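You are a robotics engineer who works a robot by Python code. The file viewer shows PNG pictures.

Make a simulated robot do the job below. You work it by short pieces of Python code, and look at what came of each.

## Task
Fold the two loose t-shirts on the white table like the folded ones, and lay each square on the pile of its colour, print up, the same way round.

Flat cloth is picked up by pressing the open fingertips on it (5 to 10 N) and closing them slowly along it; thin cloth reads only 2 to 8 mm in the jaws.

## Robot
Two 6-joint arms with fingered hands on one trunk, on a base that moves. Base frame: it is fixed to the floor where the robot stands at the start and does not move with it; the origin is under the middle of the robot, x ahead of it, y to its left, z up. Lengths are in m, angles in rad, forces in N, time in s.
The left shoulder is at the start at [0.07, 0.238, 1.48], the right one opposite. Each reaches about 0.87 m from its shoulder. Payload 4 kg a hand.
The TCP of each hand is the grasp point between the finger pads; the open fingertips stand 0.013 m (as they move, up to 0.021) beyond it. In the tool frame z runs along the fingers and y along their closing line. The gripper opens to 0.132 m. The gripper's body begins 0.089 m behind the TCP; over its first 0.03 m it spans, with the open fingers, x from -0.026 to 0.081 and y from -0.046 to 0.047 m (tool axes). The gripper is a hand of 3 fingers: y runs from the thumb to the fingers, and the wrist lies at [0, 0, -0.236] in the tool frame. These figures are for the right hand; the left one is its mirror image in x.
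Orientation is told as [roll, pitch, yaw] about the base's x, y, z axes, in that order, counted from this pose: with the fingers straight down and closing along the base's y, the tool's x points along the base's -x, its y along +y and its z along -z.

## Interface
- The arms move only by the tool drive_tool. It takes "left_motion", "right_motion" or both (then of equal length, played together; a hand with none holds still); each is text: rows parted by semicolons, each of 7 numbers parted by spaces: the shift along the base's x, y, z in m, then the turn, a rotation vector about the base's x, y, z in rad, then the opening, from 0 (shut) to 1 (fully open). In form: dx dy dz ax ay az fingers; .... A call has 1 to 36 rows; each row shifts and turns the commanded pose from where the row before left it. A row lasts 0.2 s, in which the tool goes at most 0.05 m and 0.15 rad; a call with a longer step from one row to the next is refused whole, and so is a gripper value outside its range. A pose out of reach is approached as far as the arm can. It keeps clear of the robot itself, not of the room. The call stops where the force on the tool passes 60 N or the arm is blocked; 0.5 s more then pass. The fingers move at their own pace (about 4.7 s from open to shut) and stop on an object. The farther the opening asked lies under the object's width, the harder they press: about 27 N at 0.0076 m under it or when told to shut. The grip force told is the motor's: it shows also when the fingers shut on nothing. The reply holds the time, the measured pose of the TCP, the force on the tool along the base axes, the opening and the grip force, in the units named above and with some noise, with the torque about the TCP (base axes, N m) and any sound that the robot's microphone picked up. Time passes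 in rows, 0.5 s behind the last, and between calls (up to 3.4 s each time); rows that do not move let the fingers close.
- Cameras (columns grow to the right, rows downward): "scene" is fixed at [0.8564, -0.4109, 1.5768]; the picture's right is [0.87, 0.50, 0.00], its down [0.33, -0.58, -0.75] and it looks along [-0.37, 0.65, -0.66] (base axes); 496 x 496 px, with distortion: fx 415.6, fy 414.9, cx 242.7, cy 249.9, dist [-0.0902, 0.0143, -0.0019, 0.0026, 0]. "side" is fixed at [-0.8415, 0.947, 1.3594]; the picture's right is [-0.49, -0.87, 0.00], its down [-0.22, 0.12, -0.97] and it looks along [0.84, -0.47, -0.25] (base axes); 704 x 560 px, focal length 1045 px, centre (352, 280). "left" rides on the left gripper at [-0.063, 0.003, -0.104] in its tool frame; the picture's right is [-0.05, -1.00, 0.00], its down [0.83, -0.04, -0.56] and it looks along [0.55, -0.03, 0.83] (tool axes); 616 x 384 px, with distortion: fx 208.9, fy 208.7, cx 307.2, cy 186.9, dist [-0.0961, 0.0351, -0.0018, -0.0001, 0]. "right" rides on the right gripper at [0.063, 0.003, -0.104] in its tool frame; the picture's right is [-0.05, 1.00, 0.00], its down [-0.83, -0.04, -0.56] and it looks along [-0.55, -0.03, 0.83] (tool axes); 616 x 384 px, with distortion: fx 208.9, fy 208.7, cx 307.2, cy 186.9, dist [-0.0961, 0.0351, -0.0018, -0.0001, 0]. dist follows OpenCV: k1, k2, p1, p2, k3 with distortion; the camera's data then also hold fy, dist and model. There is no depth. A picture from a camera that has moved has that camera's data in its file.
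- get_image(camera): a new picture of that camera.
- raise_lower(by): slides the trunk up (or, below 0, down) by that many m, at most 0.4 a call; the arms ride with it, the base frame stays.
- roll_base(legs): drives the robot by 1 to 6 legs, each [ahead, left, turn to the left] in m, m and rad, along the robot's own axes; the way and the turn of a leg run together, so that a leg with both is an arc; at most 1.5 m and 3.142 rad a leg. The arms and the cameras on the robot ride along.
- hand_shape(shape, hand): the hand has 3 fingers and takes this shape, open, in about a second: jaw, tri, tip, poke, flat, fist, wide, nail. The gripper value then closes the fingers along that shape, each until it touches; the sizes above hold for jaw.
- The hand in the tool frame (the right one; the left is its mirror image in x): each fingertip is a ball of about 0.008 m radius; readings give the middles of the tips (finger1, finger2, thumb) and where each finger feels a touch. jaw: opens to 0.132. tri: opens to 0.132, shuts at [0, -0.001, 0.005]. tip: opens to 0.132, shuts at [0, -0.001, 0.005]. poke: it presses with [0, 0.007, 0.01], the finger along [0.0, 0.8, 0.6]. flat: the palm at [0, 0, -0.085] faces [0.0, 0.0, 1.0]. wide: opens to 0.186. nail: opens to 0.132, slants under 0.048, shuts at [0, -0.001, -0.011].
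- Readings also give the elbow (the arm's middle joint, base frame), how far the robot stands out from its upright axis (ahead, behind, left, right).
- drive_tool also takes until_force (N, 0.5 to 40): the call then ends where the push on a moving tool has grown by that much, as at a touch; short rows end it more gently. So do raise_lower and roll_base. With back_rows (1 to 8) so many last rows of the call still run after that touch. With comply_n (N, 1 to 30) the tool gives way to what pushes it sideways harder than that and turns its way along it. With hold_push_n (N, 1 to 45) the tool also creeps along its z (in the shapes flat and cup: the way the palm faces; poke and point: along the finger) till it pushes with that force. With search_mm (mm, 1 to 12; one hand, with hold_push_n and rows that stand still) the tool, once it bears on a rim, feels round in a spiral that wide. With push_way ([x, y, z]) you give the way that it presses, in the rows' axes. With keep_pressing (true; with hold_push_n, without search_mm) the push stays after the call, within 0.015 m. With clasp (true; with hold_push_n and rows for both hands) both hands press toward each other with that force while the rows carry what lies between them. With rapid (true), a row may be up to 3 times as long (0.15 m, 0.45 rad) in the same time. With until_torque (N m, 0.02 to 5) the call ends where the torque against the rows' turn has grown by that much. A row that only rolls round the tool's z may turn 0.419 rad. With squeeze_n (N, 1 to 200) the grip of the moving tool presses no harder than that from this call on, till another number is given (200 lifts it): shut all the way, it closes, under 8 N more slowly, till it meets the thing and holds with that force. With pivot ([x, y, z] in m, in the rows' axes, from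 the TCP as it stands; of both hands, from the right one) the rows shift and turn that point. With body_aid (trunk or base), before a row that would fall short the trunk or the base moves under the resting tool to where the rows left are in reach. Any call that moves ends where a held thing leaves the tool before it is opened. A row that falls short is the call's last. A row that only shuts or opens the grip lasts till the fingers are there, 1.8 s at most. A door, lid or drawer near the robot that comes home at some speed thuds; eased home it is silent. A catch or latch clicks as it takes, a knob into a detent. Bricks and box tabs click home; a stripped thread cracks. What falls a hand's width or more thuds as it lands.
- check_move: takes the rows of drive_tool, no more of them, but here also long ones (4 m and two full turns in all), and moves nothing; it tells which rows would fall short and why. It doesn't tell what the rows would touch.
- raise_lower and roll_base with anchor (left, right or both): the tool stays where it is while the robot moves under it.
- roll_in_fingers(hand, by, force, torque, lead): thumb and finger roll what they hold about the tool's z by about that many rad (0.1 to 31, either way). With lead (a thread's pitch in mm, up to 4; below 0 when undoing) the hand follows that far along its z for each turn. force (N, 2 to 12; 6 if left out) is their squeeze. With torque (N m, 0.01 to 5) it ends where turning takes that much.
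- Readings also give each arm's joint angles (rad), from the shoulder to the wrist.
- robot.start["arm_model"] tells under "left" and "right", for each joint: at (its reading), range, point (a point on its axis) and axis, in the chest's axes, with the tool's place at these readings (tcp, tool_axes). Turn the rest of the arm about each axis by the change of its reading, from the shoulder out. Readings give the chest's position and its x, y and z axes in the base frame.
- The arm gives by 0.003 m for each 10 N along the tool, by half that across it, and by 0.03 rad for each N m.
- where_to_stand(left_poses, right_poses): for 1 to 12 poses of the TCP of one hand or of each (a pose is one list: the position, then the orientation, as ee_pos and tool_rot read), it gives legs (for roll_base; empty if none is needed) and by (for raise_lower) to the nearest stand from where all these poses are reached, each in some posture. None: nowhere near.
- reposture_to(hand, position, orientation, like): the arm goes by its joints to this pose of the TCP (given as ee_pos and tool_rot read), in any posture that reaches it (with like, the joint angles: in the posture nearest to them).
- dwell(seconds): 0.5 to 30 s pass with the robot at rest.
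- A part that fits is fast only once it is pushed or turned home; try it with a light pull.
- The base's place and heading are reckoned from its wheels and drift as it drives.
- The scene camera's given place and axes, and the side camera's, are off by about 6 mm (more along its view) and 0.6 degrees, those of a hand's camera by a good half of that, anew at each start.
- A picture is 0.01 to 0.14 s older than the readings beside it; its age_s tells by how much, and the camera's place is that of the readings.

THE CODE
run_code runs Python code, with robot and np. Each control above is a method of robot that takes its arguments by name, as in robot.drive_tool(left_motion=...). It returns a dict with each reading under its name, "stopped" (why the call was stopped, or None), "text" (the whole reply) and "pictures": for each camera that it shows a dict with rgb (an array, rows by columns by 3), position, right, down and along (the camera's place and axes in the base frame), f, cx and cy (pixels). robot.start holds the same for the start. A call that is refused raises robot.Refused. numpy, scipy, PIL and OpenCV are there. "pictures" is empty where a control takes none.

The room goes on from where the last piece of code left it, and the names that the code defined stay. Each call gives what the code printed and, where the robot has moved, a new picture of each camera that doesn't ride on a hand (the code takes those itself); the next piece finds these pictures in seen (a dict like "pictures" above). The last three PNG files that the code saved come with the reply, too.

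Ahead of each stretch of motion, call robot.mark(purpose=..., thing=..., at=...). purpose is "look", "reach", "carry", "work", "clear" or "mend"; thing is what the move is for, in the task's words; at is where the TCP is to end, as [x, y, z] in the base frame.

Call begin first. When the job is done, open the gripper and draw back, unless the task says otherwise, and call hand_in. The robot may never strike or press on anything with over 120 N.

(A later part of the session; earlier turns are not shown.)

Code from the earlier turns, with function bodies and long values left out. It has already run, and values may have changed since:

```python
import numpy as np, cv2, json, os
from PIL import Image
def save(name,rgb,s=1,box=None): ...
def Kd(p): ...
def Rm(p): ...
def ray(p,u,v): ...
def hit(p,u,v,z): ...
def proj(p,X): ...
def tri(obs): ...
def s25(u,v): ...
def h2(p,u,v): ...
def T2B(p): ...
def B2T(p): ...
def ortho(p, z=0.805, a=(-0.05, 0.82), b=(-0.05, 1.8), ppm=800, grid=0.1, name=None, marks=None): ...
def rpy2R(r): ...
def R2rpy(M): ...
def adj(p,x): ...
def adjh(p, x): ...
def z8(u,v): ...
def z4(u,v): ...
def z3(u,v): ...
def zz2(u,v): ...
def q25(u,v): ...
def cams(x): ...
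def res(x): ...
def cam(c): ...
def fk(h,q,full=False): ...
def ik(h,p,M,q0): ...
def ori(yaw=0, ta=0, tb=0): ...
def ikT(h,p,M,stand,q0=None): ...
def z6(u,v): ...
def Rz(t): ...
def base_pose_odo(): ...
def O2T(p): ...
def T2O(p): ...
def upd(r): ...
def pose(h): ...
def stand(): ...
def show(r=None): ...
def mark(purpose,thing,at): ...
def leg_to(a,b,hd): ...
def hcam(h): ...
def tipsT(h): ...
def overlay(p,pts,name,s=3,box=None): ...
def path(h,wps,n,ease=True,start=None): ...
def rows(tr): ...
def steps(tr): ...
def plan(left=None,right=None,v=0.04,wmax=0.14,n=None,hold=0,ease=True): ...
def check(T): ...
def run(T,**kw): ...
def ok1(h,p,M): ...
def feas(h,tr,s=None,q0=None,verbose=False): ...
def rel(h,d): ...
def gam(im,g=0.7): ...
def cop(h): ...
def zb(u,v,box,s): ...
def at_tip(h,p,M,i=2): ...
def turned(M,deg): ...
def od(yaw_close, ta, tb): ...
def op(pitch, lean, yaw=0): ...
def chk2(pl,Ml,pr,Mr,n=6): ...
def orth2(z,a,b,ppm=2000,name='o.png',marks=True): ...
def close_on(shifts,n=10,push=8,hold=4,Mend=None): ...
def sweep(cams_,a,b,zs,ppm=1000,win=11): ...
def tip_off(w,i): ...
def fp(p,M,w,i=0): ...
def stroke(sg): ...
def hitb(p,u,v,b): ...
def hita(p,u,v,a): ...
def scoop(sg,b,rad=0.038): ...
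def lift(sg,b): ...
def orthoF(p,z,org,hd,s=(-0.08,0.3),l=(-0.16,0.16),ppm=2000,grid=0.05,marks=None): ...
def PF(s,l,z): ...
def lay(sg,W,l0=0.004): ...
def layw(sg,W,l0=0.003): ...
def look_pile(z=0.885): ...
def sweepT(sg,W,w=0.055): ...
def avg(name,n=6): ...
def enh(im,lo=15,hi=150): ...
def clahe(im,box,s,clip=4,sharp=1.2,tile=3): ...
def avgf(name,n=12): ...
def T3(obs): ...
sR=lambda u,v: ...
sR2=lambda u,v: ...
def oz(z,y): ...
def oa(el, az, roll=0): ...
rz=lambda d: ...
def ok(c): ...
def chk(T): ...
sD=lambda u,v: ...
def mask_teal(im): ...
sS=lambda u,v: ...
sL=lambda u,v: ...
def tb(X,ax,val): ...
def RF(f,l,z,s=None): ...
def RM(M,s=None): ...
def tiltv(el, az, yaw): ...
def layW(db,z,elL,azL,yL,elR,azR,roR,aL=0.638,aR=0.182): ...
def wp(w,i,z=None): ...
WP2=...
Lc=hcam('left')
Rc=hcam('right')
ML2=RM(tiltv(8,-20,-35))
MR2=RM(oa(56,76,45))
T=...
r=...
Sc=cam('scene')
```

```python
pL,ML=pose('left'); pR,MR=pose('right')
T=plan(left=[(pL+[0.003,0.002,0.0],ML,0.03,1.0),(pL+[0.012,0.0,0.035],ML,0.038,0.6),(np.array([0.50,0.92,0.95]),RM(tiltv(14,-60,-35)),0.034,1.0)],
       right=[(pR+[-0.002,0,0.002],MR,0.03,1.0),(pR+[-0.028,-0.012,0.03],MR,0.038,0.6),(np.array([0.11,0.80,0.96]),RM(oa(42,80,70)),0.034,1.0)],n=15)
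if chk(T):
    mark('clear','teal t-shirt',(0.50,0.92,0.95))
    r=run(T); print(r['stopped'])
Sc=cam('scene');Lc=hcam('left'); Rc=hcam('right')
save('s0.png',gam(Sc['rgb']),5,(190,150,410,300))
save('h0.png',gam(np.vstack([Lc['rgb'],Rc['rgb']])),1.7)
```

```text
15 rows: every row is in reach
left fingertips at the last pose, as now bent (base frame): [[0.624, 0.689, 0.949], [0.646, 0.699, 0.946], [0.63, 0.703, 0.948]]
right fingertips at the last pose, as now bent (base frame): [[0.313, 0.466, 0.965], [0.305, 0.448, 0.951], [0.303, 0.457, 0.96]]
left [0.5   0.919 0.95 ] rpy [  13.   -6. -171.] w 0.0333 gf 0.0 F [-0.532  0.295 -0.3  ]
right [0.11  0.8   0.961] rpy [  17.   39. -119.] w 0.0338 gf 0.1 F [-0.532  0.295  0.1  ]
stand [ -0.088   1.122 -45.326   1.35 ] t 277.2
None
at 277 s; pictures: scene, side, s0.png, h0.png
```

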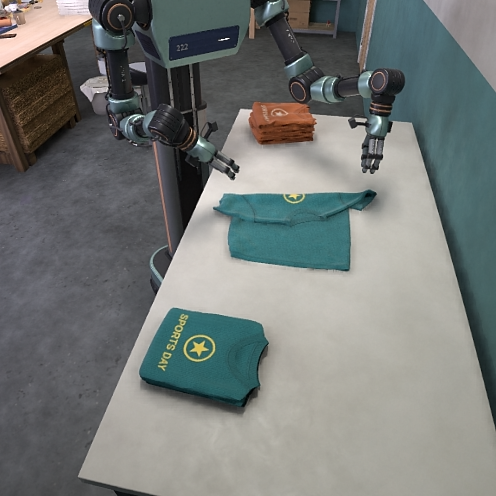

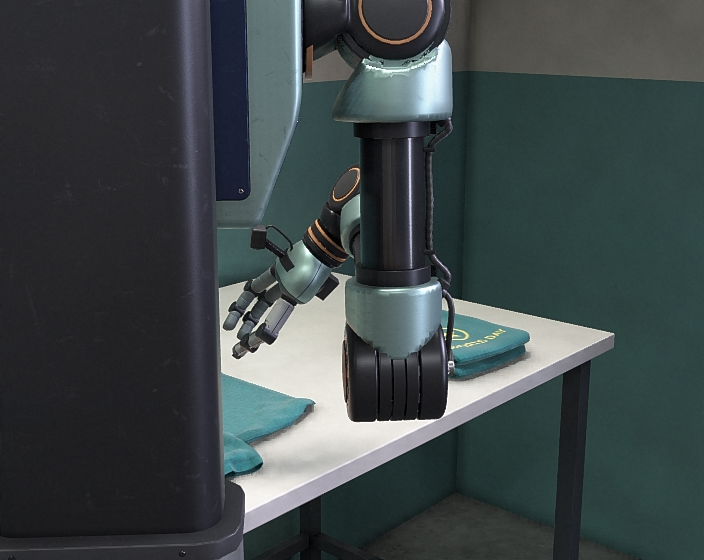

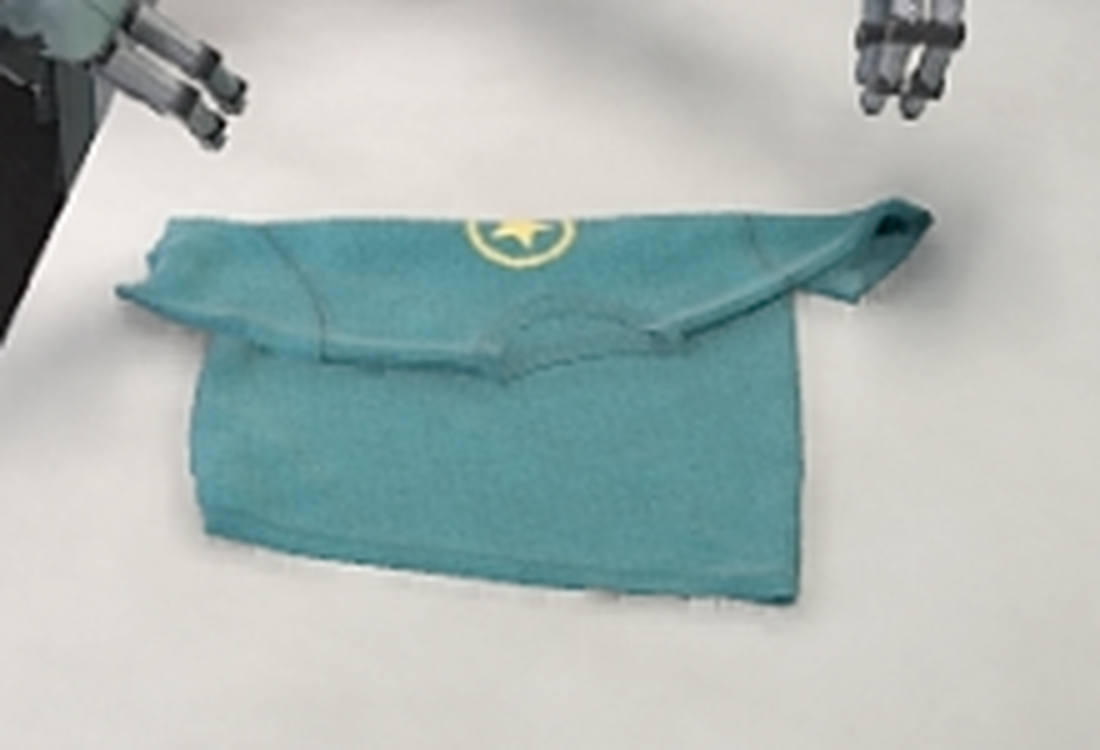

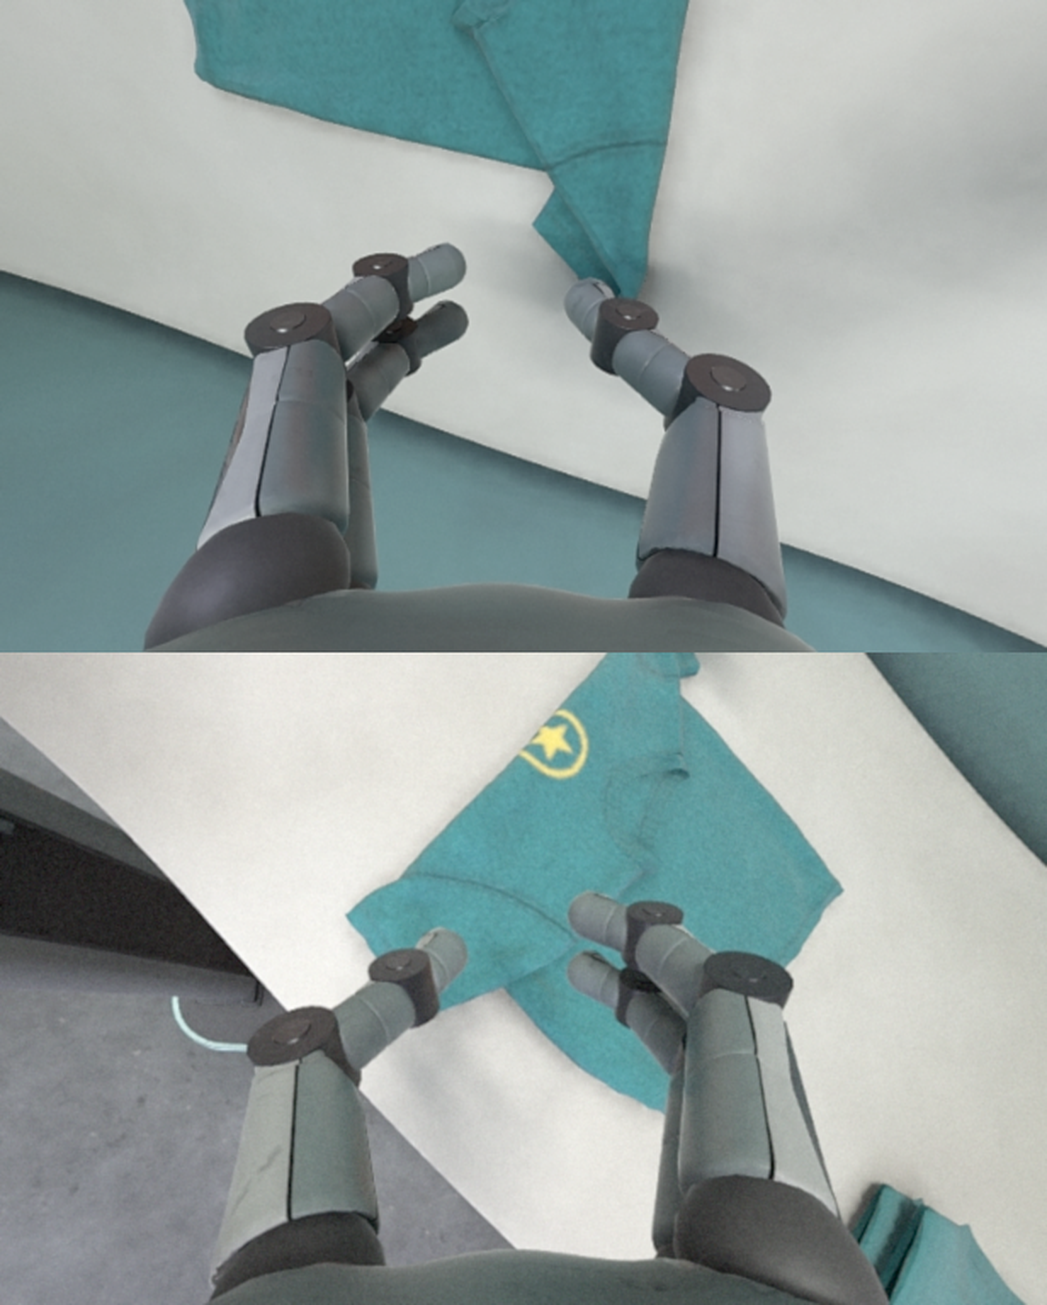

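```python
Sc=avgf('scene',6);Lc=avgf('left',4); Rc=avgf('right',4)
def G(p,g=0.7):
    q=dict(p); q['rgb']=gam(p['rgb'],g); return q
ortho(G(Sc),z=0.812,a=(-0.02,0.62),b=(0.52,1.10),ppm=1600,grid=0.05,name='o.png')
ortho(G(Rc),z=0.812,a=(-0.02,0.62),b=(0.52,1.10),ppm=1600,grid=0.05,name='o2.png')
ortho(G(Lc),z=0.812,a=(0.2,0.62),b=(0.52,1.10),ppm=1600,grid=0.05,name='o3.png')
```

```text
at 277 s; pictures: o.png, o2.png, o3.png
```

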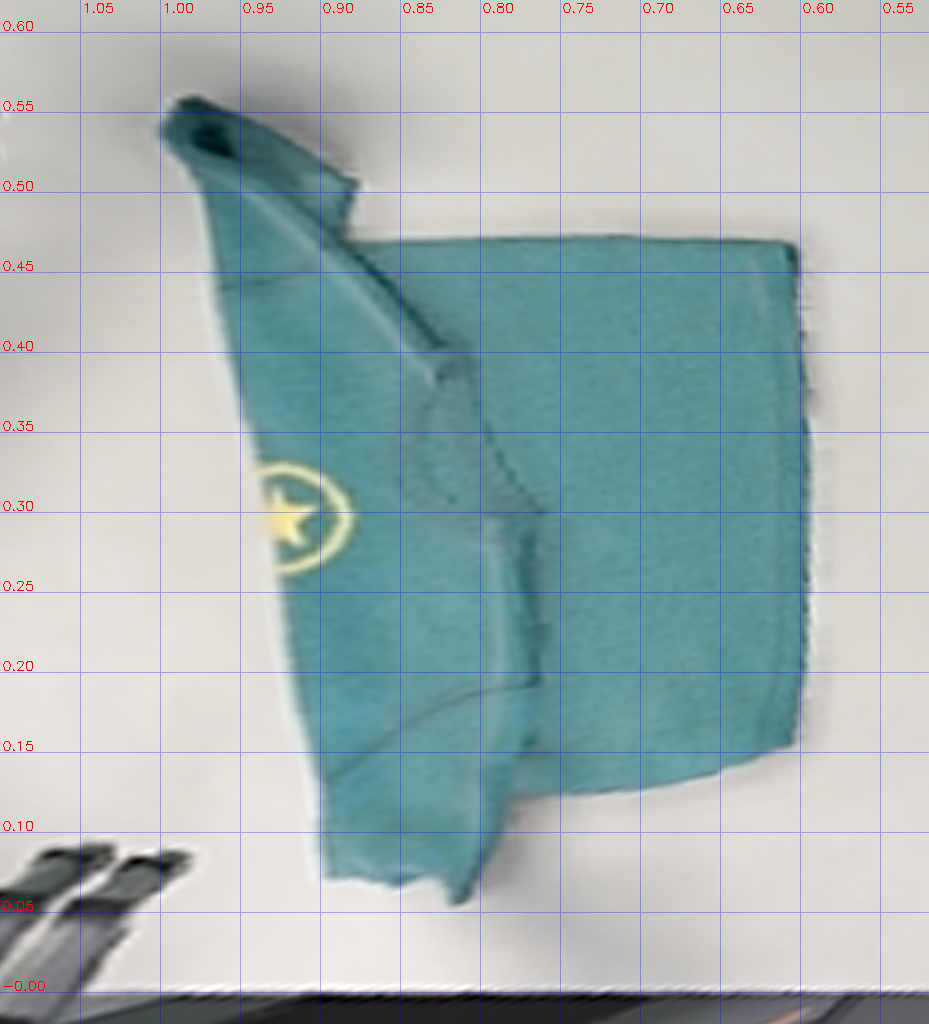

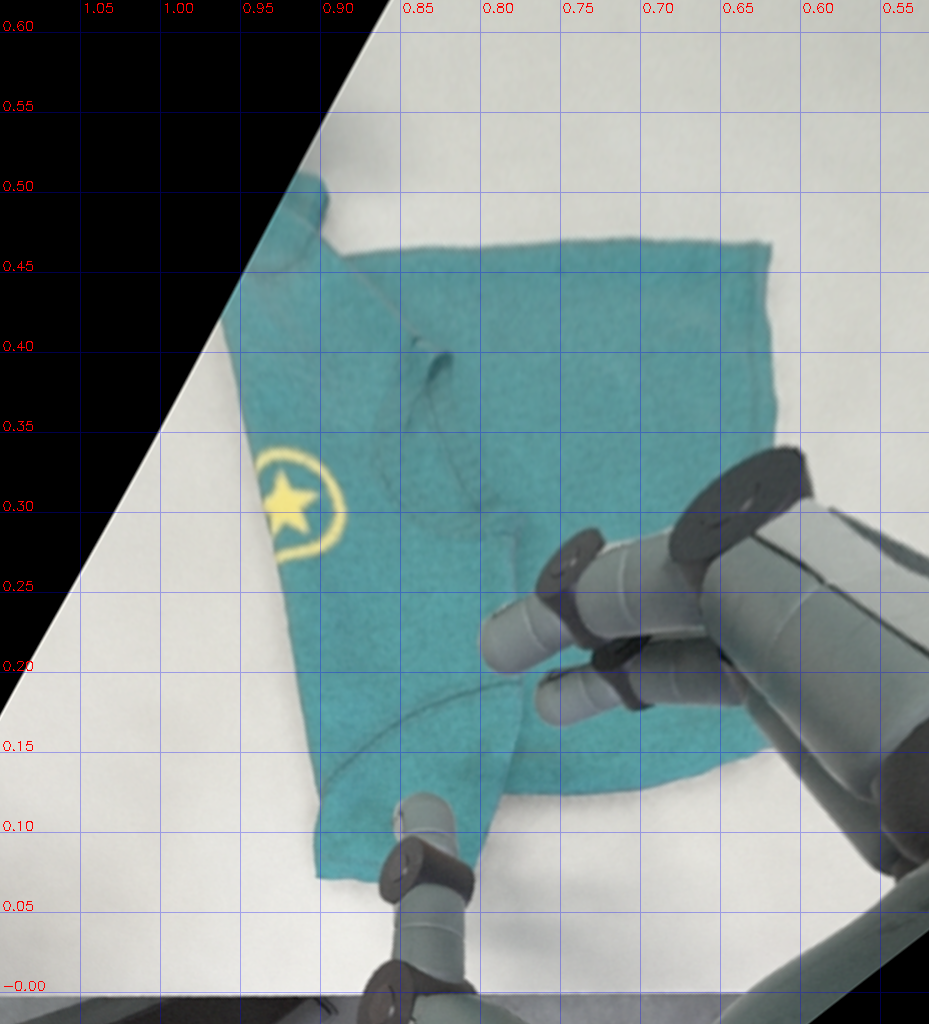

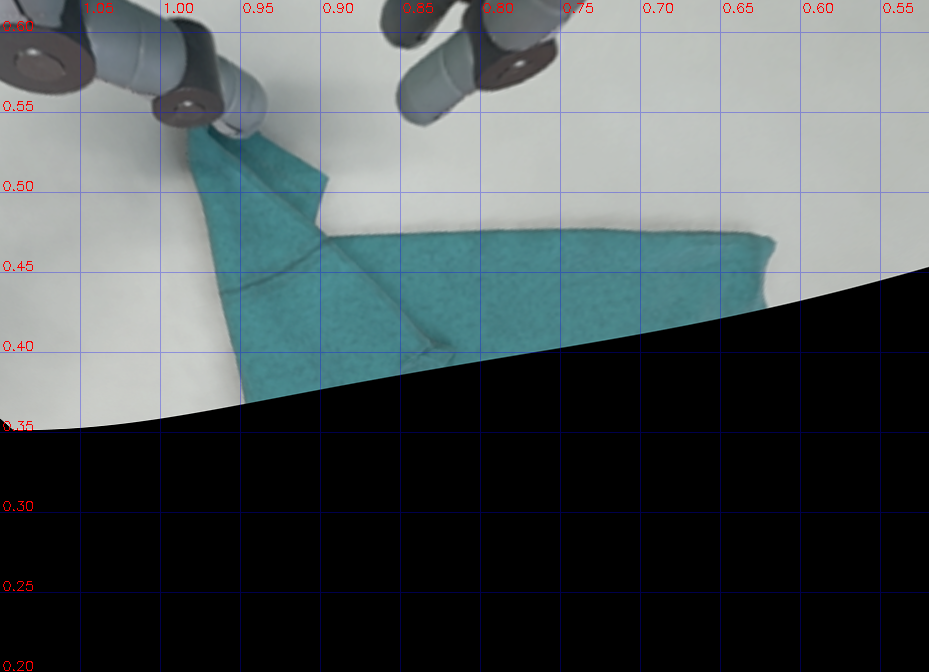

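```python
Dc=avgf('side',6); Sc=avgf('scene',12)
save('s1.png',gam(Dc['rgb']),8,(215,360,335,480))
Image.fromarray(clahe(Sc['f32'],(215,205,365,280),7,3)).save('a.png')
Image.fromarray(clahe(Rc['f32'],(280,60,520,290),4,3)).save('b.png')
```

```text
at 277 s; pictures: s1.png, a.png, b.png
```

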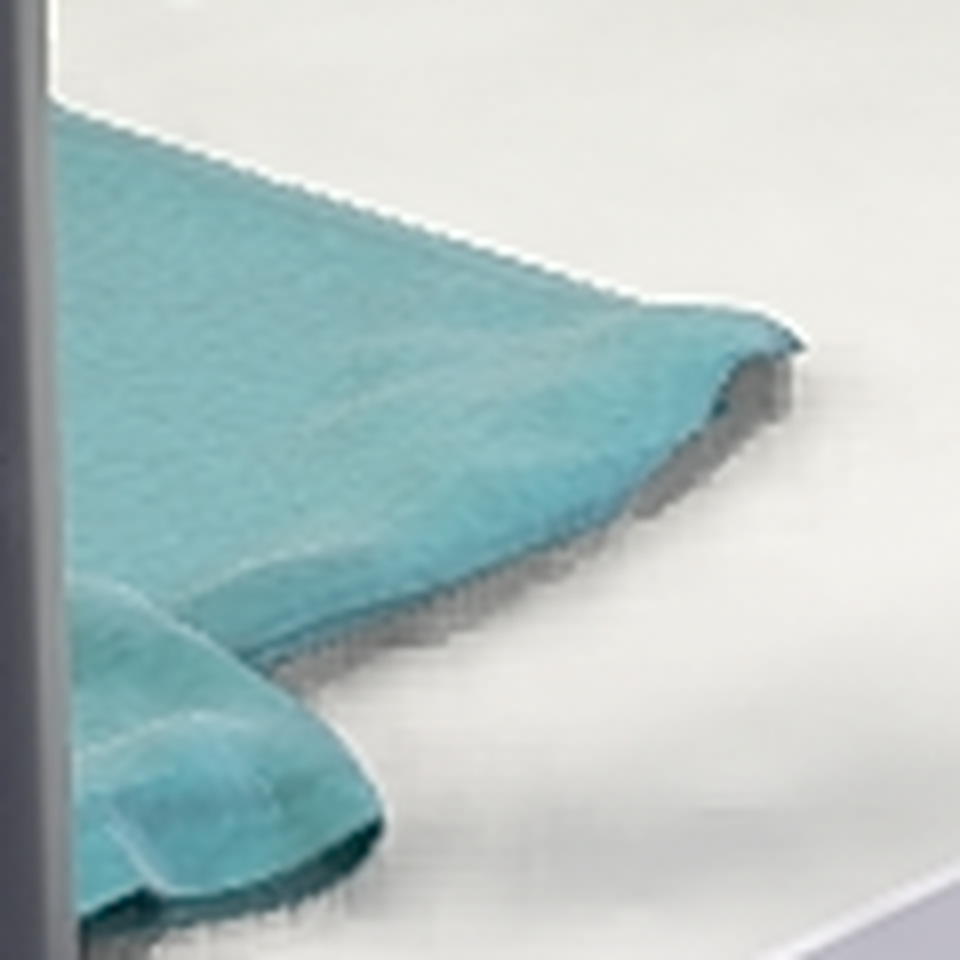

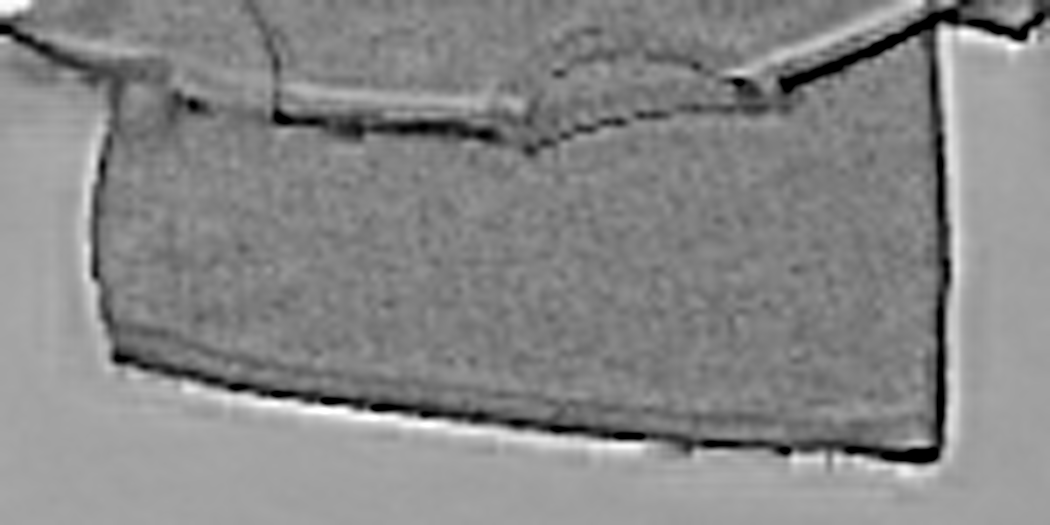

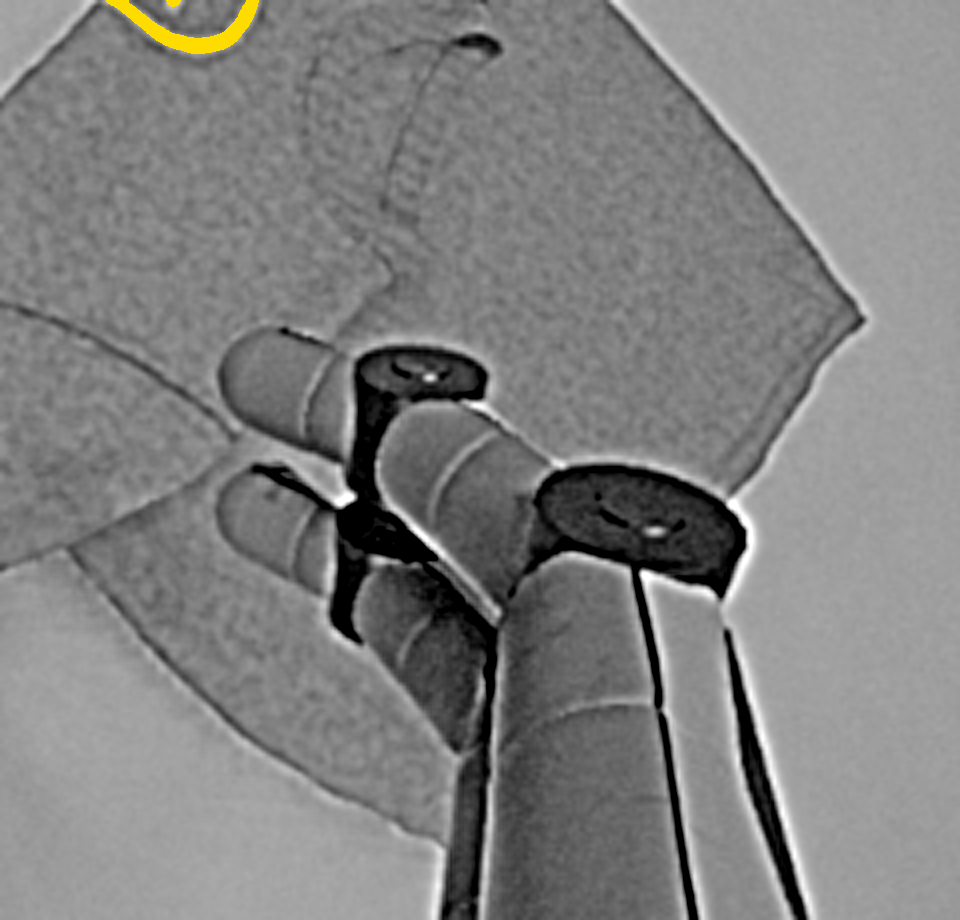

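```python
mark('reach','teal t-shirt: collar flap',(0.32,0.85,0.95))
lg=leg_to(-0.23,0.575,0); print(lg)
r=robot.roll_base(legs=[lg]); upd(r); show(r); print(r['stopped'])
Lc=avgf('left',4); Rc=avgf('right',4); Dc=avgf('side',4)
save('h0.png',gam(np.vstack([Lc['rgb'],Rc['rgb']])),1.7)
save('s1.png',gam(Dc['rgb']),3,(0,320,360,520))
ortho(G(Rc),z=0.812,a=(-0.02,0.42),b=(0.45,0.9),ppm=2000,grid=0.05,name='o2.png')
```

```text
[0.0821501642226081, -0.5738400720751042, 0.7910845333908888]
left [0.321 0.857 0.95 ] rpy [  13.   -6. -125.] w 0.0333 gf 0.2 F [-0.545 -0.337 -0.5  ]
right [0.133 0.494 0.961] rpy [ 17.  39. -73.] w 0.0338 gf 0.1 F [-0.417 -0.276  0.   ]
stand [-0.234  0.576  0.282  1.35 ] t 280.7
None
at 281 s; pictures: scene, side, h0.png, s1.png, o2.png
```

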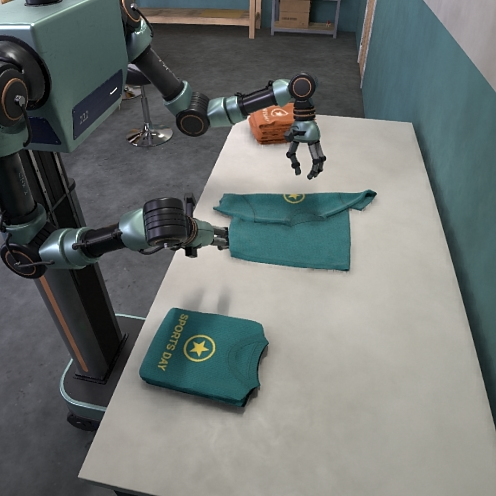

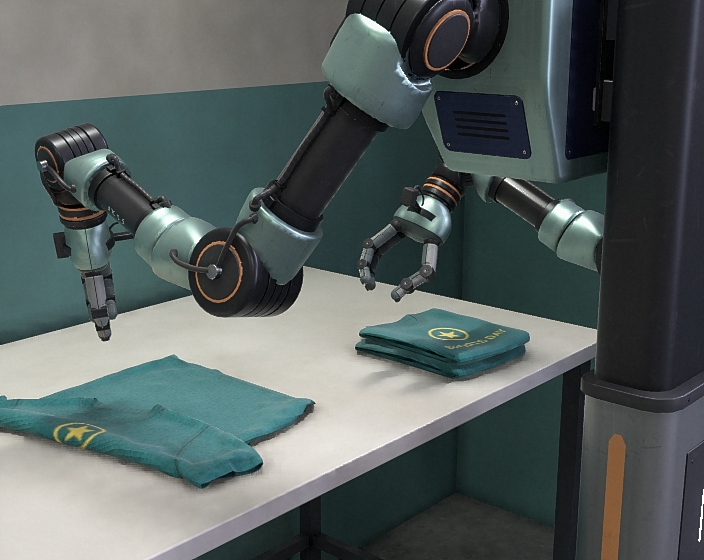

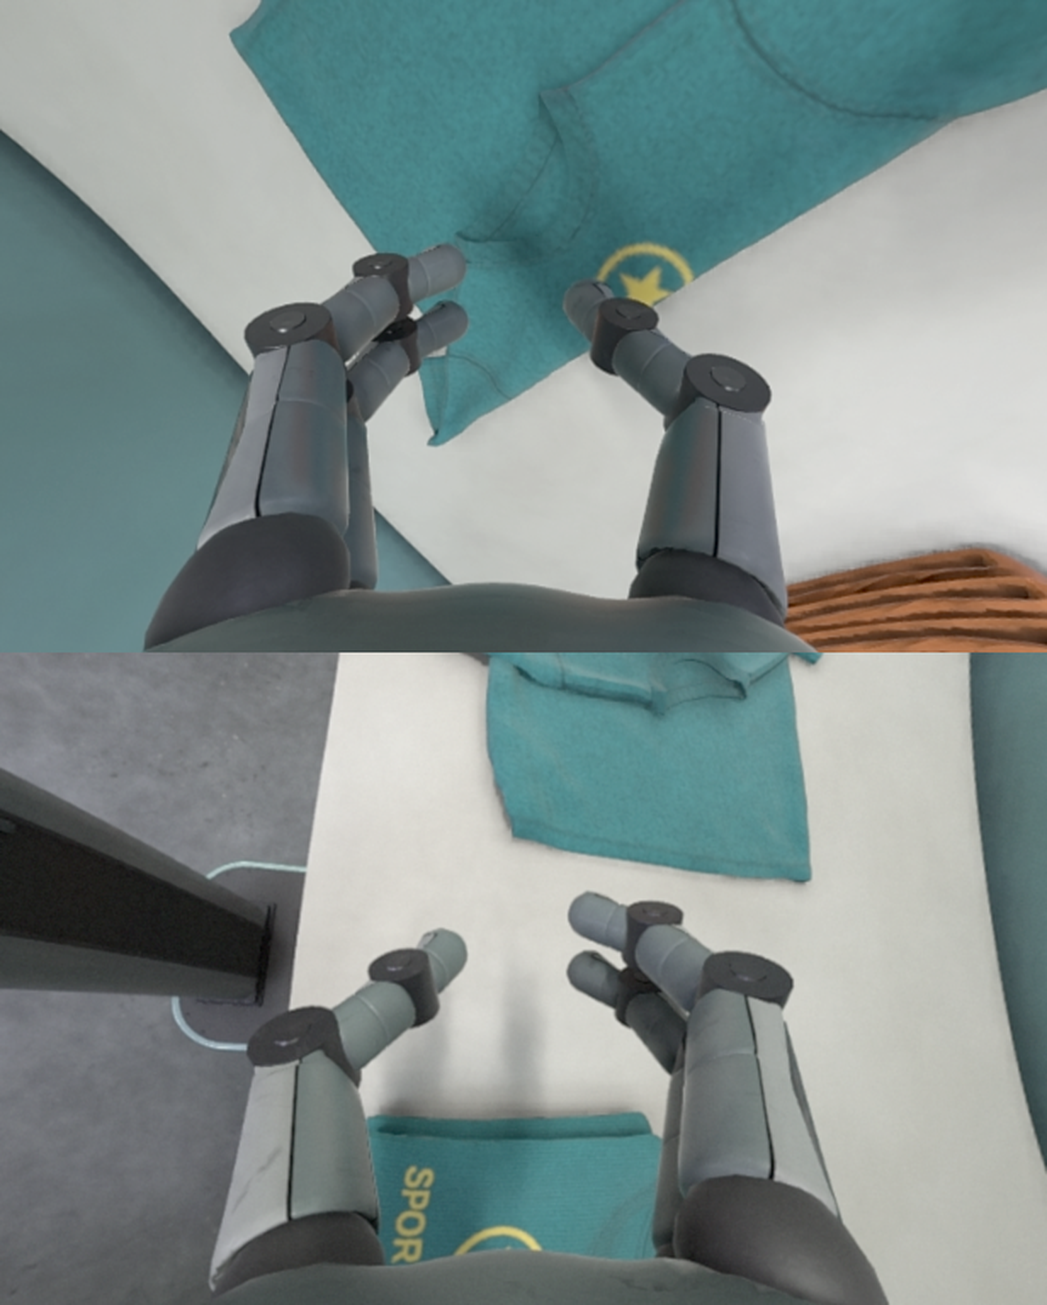

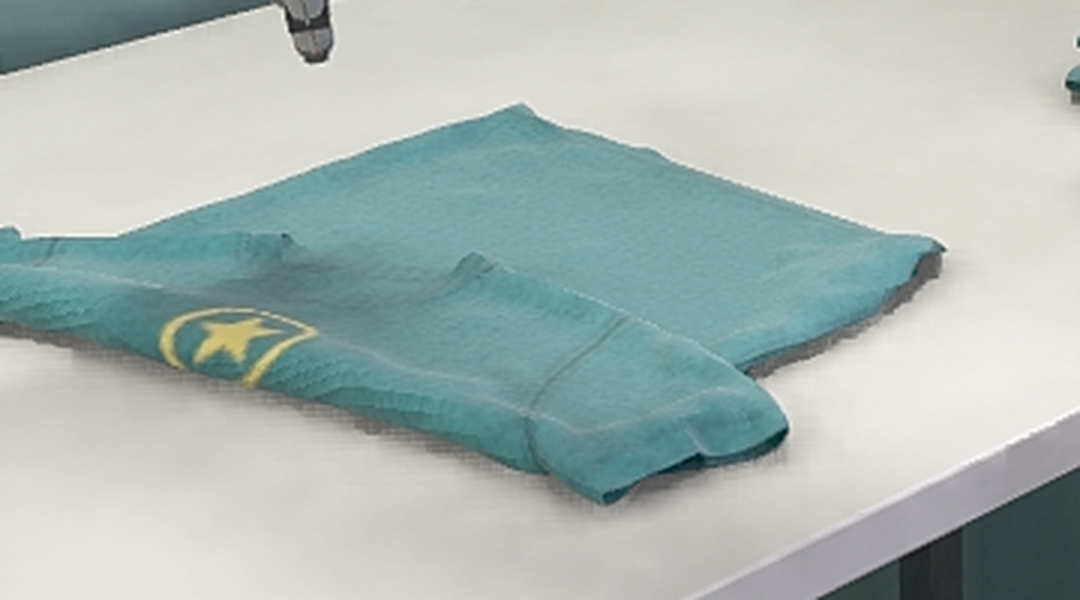

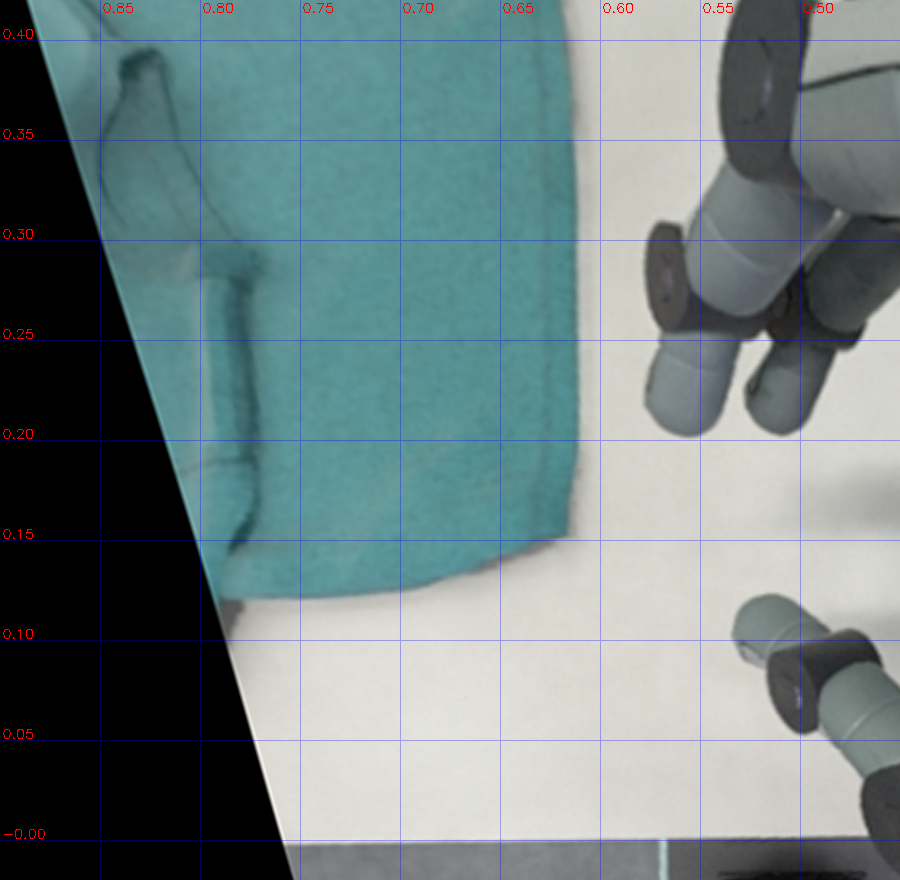

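```python
L0=Lc
print('collar pt',T3([(Dc,475/3-.5,320+253/3-.5),(Lc,541/1.7-.5,95/1.7-.5)]))
Mf=tiltv(3,90,-90)
T=plan(left=[(np.array([0.238,0.787,0.872]),Mf,0.036)])
if chk(T):
    mark('reach','teal t-shirt: collar flap',(0.235,0.785,0.824))
    r=run(T)
Lc=avgf('left',4); Dc=avgf('side',3)
save('h0.png',gam(Lc['rgb']),3,(120,0,480,260))
ortho(G(Lc),z=0.818,a=(0.14,0.32),b=(0.70,0.88),ppm=4500,grid=0.02,name='o2.png')
print(tipsT('left'))
```

```text
[array([0., 0.])] collar pt [0.298 0.78  0.819]
10 rows: every row is in reach
left fingertips at the last pose, as now bent (base frame): [[0.426, 0.459, 0.866], [0.449, 0.467, 0.865], [0.421, 0.511, 0.869]]
left [0.238 0.787 0.872] rpy [ -3.  -0. 180.] w 0.034 gf 0.0 F [-0.155  0.161  0.1  ]
right [0.134 0.492 0.96 ] rpy [ 17.  39. -73.] w 0.0338 gf 0.1 F [-0.45 -0.37  0.1 ]
stand [-0.234  0.576  0.282  1.35 ] t 283.9
[[0.226 0.761 0.866]
 [0.249 0.761 0.865]
 [0.238 0.813 0.869]]
at 284 s; pictures: scene, side, h0.png, o2.png
```

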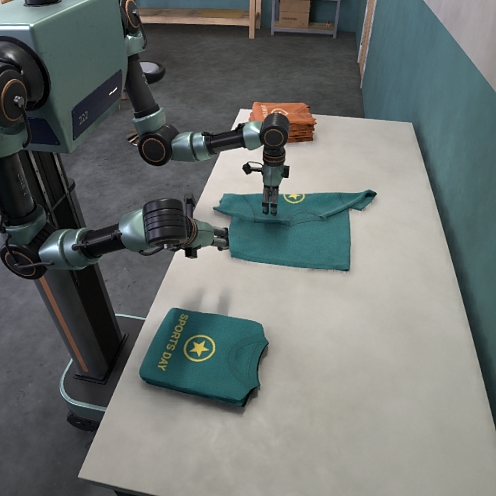

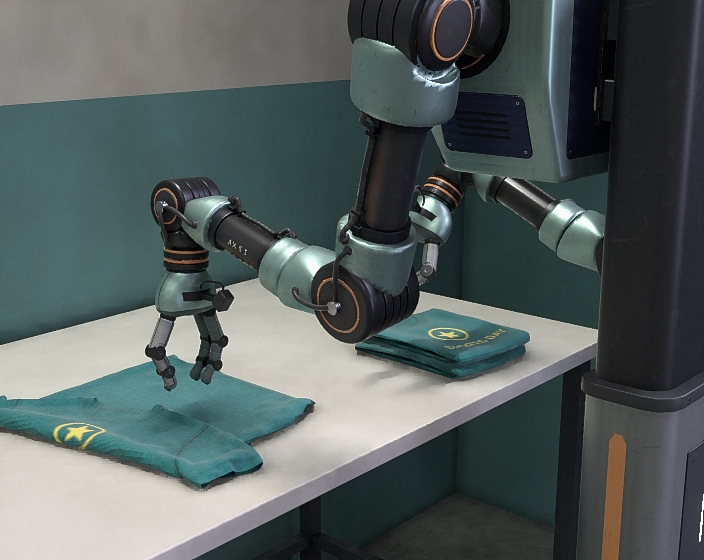

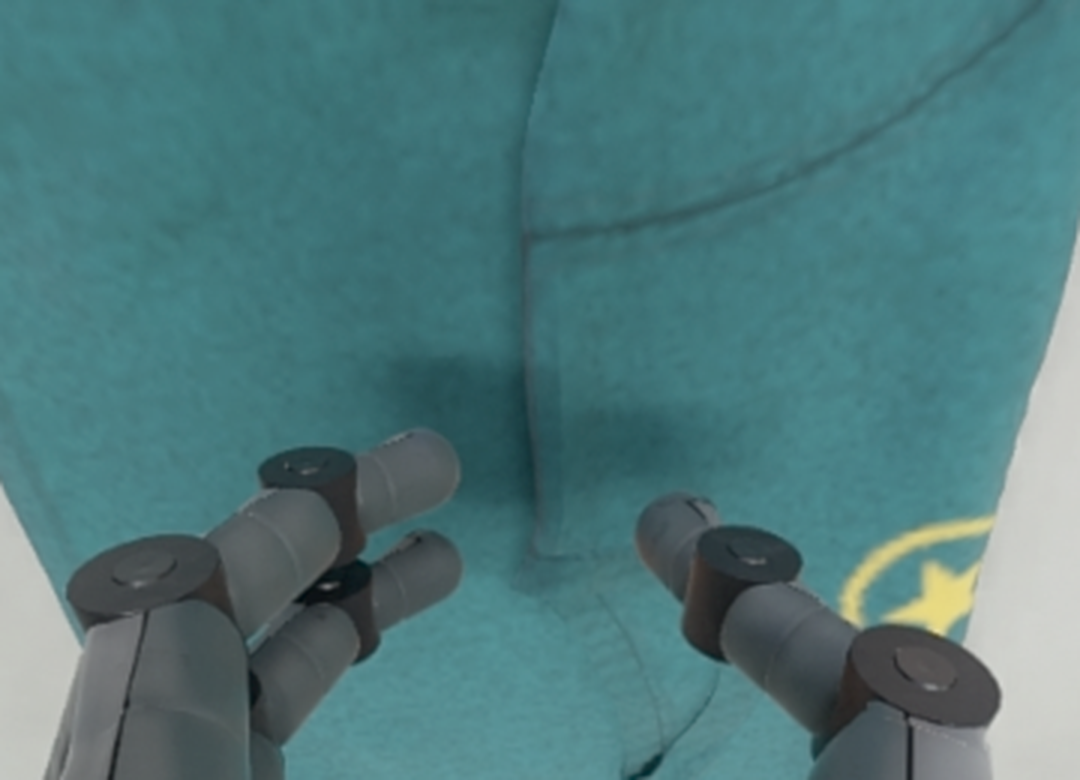

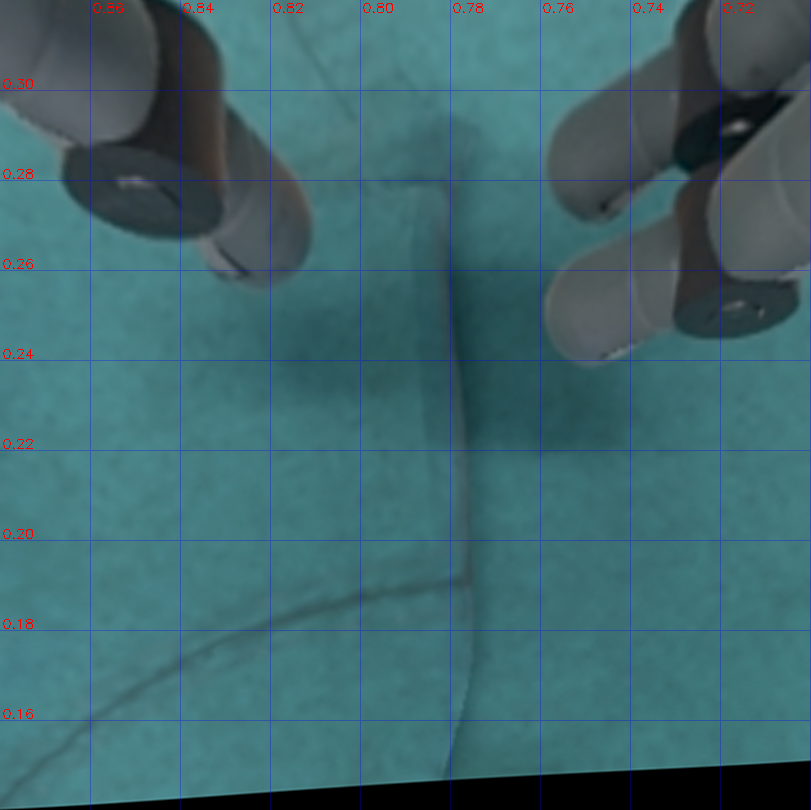

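```python
T=plan(left=[(np.array([0.235,0.789,0.8225]),Mf,0.034)],n=5,hold=1)
r=run(T)
Lc=avgf('left',3)
save('h0.png',gam(Lc['rgb']),3,(120,0,480,260))
print(tipsT('left')); print([l for l in r['text'].split('\n') if 'left' in l and ('touch' in l or 'feel' in l or 'mean' in l)])
```

```text
left [0.235 0.789 0.822] rpy [  -3.    0. -180.] w 0.0333 gf 0.0 F [-0.377  0.134  0.1  ]
right [0.133 0.492 0.96 ] rpy [ 17.  39. -73.] w 0.0338 gf 0.1 F [-0.39  -0.498  0.   ]
stand [-0.234  0.576  0.282  1.35 ] t 285.5
[[0.224 0.765 0.816]
 [0.247 0.765 0.815]
 [0.236 0.816 0.82 ]]
[]
at 285 s; pictures: scene, side, h0.png
```

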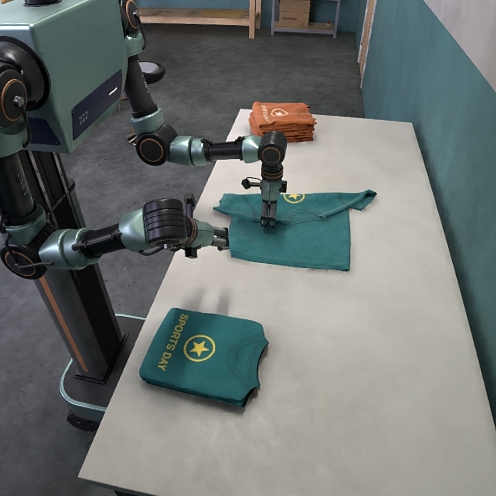

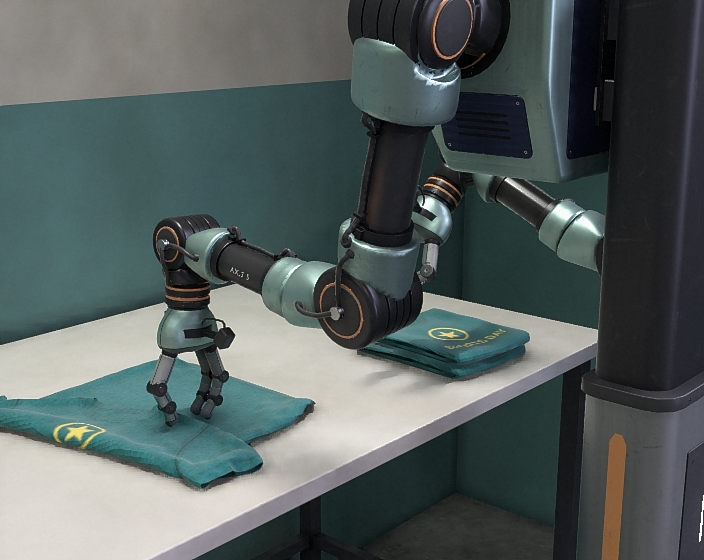

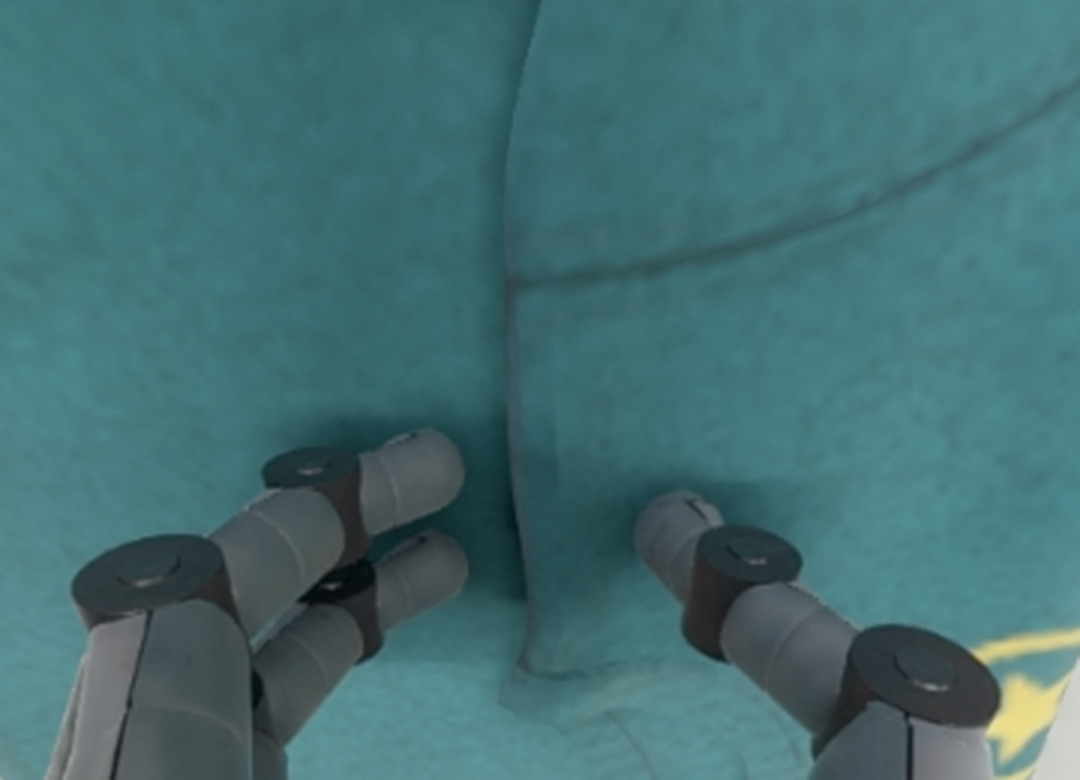

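```python
Mf=tiltv(0,90,-90)
T=plan(left=[(np.array([0.235,0.790,0.8205]),Mf,0.033)],n=2,hold=3)
r=run(T,hold_push_n=3); cop('left'); print(tipsT('left'))
Lc=avgf('left',2)
save('h0.png',gam(Lc['rgb']),3,(120,0,480,260))
```

```text
left [0.235 0.79  0.817] rpy [  -0.    0. -180.] w 0.0325 gf 0.1 F [-0.182  0.383  2.8  ]
right [0.133 0.492 0.96 ] rpy [ 17.  39. -73.] w 0.0338 gf 0.0 F [-0.45 -0.37  0.  ]
stand [-0.234  0.576  0.282  1.35 ] t 286.8
left centre of pressure (da,db) [0.001 0.023]
[[0.224 0.766 0.812]
 [0.247 0.765 0.812]
 [0.235 0.816 0.813]]
at 287 s; pictures: scene, side, h0.png
```

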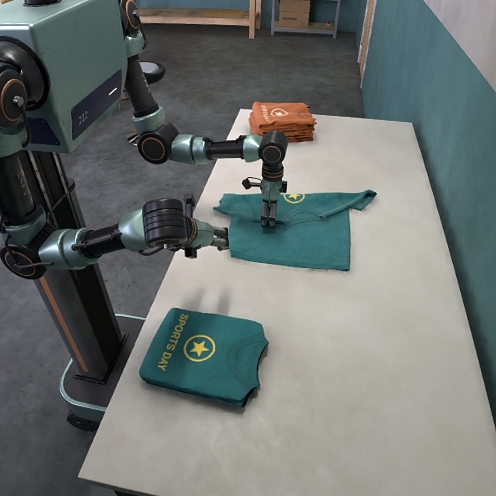

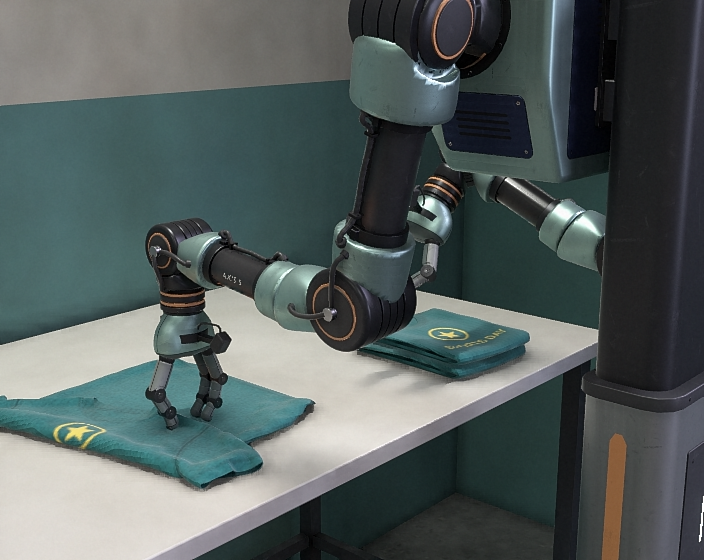

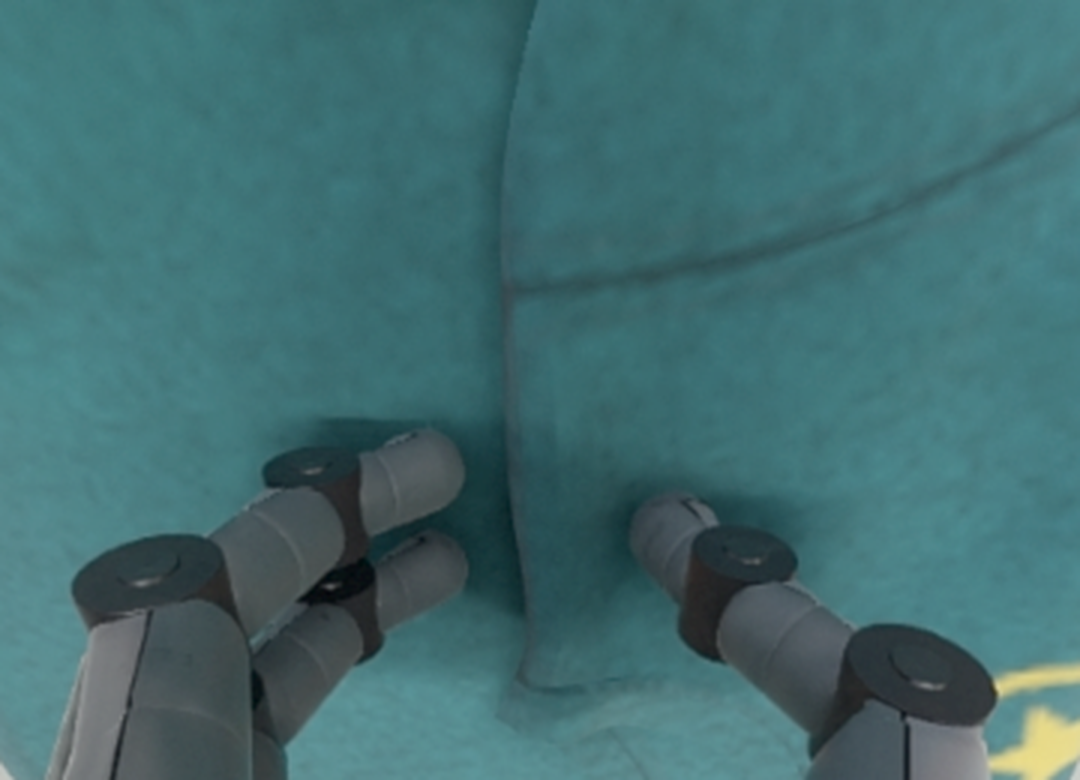

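```python
pL,ML=pose('left')
Mf2=tiltv(-2,90,-90)
T=plan(left=[(pL+[0,0.015,0.0],Mf2,0.0)],n=8,hold=3,ease=False)
r=run(T,hold_push_n=3); cop('left'); print(tipsT('left'))
Lc=avgf('left',2)
save('h0.png',gam(Lc['rgb']),3,(120,0,480,260))
```

```text
left [0.236 0.805 0.813] rpy [   2.   -0. -180.] w 0.0073 gf 26.7 F [ 0.075 -0.982  2.6  ]
right [0.134 0.492 0.96 ] rpy [ 17.  39. -73.] w 0.0338 gf 0.1 F [-0.545 -0.337  0.1  ]
stand [-0.234  0.576  0.282  1.35 ] t 289.2
left centre of pressure (da,db) [ 0.016 -0.002]
[[0.224 0.796 0.81 ]
 [0.247 0.798 0.811]
 [0.236 0.808 0.815]]
at 289 s; pictures: scene, side, h0.png
```

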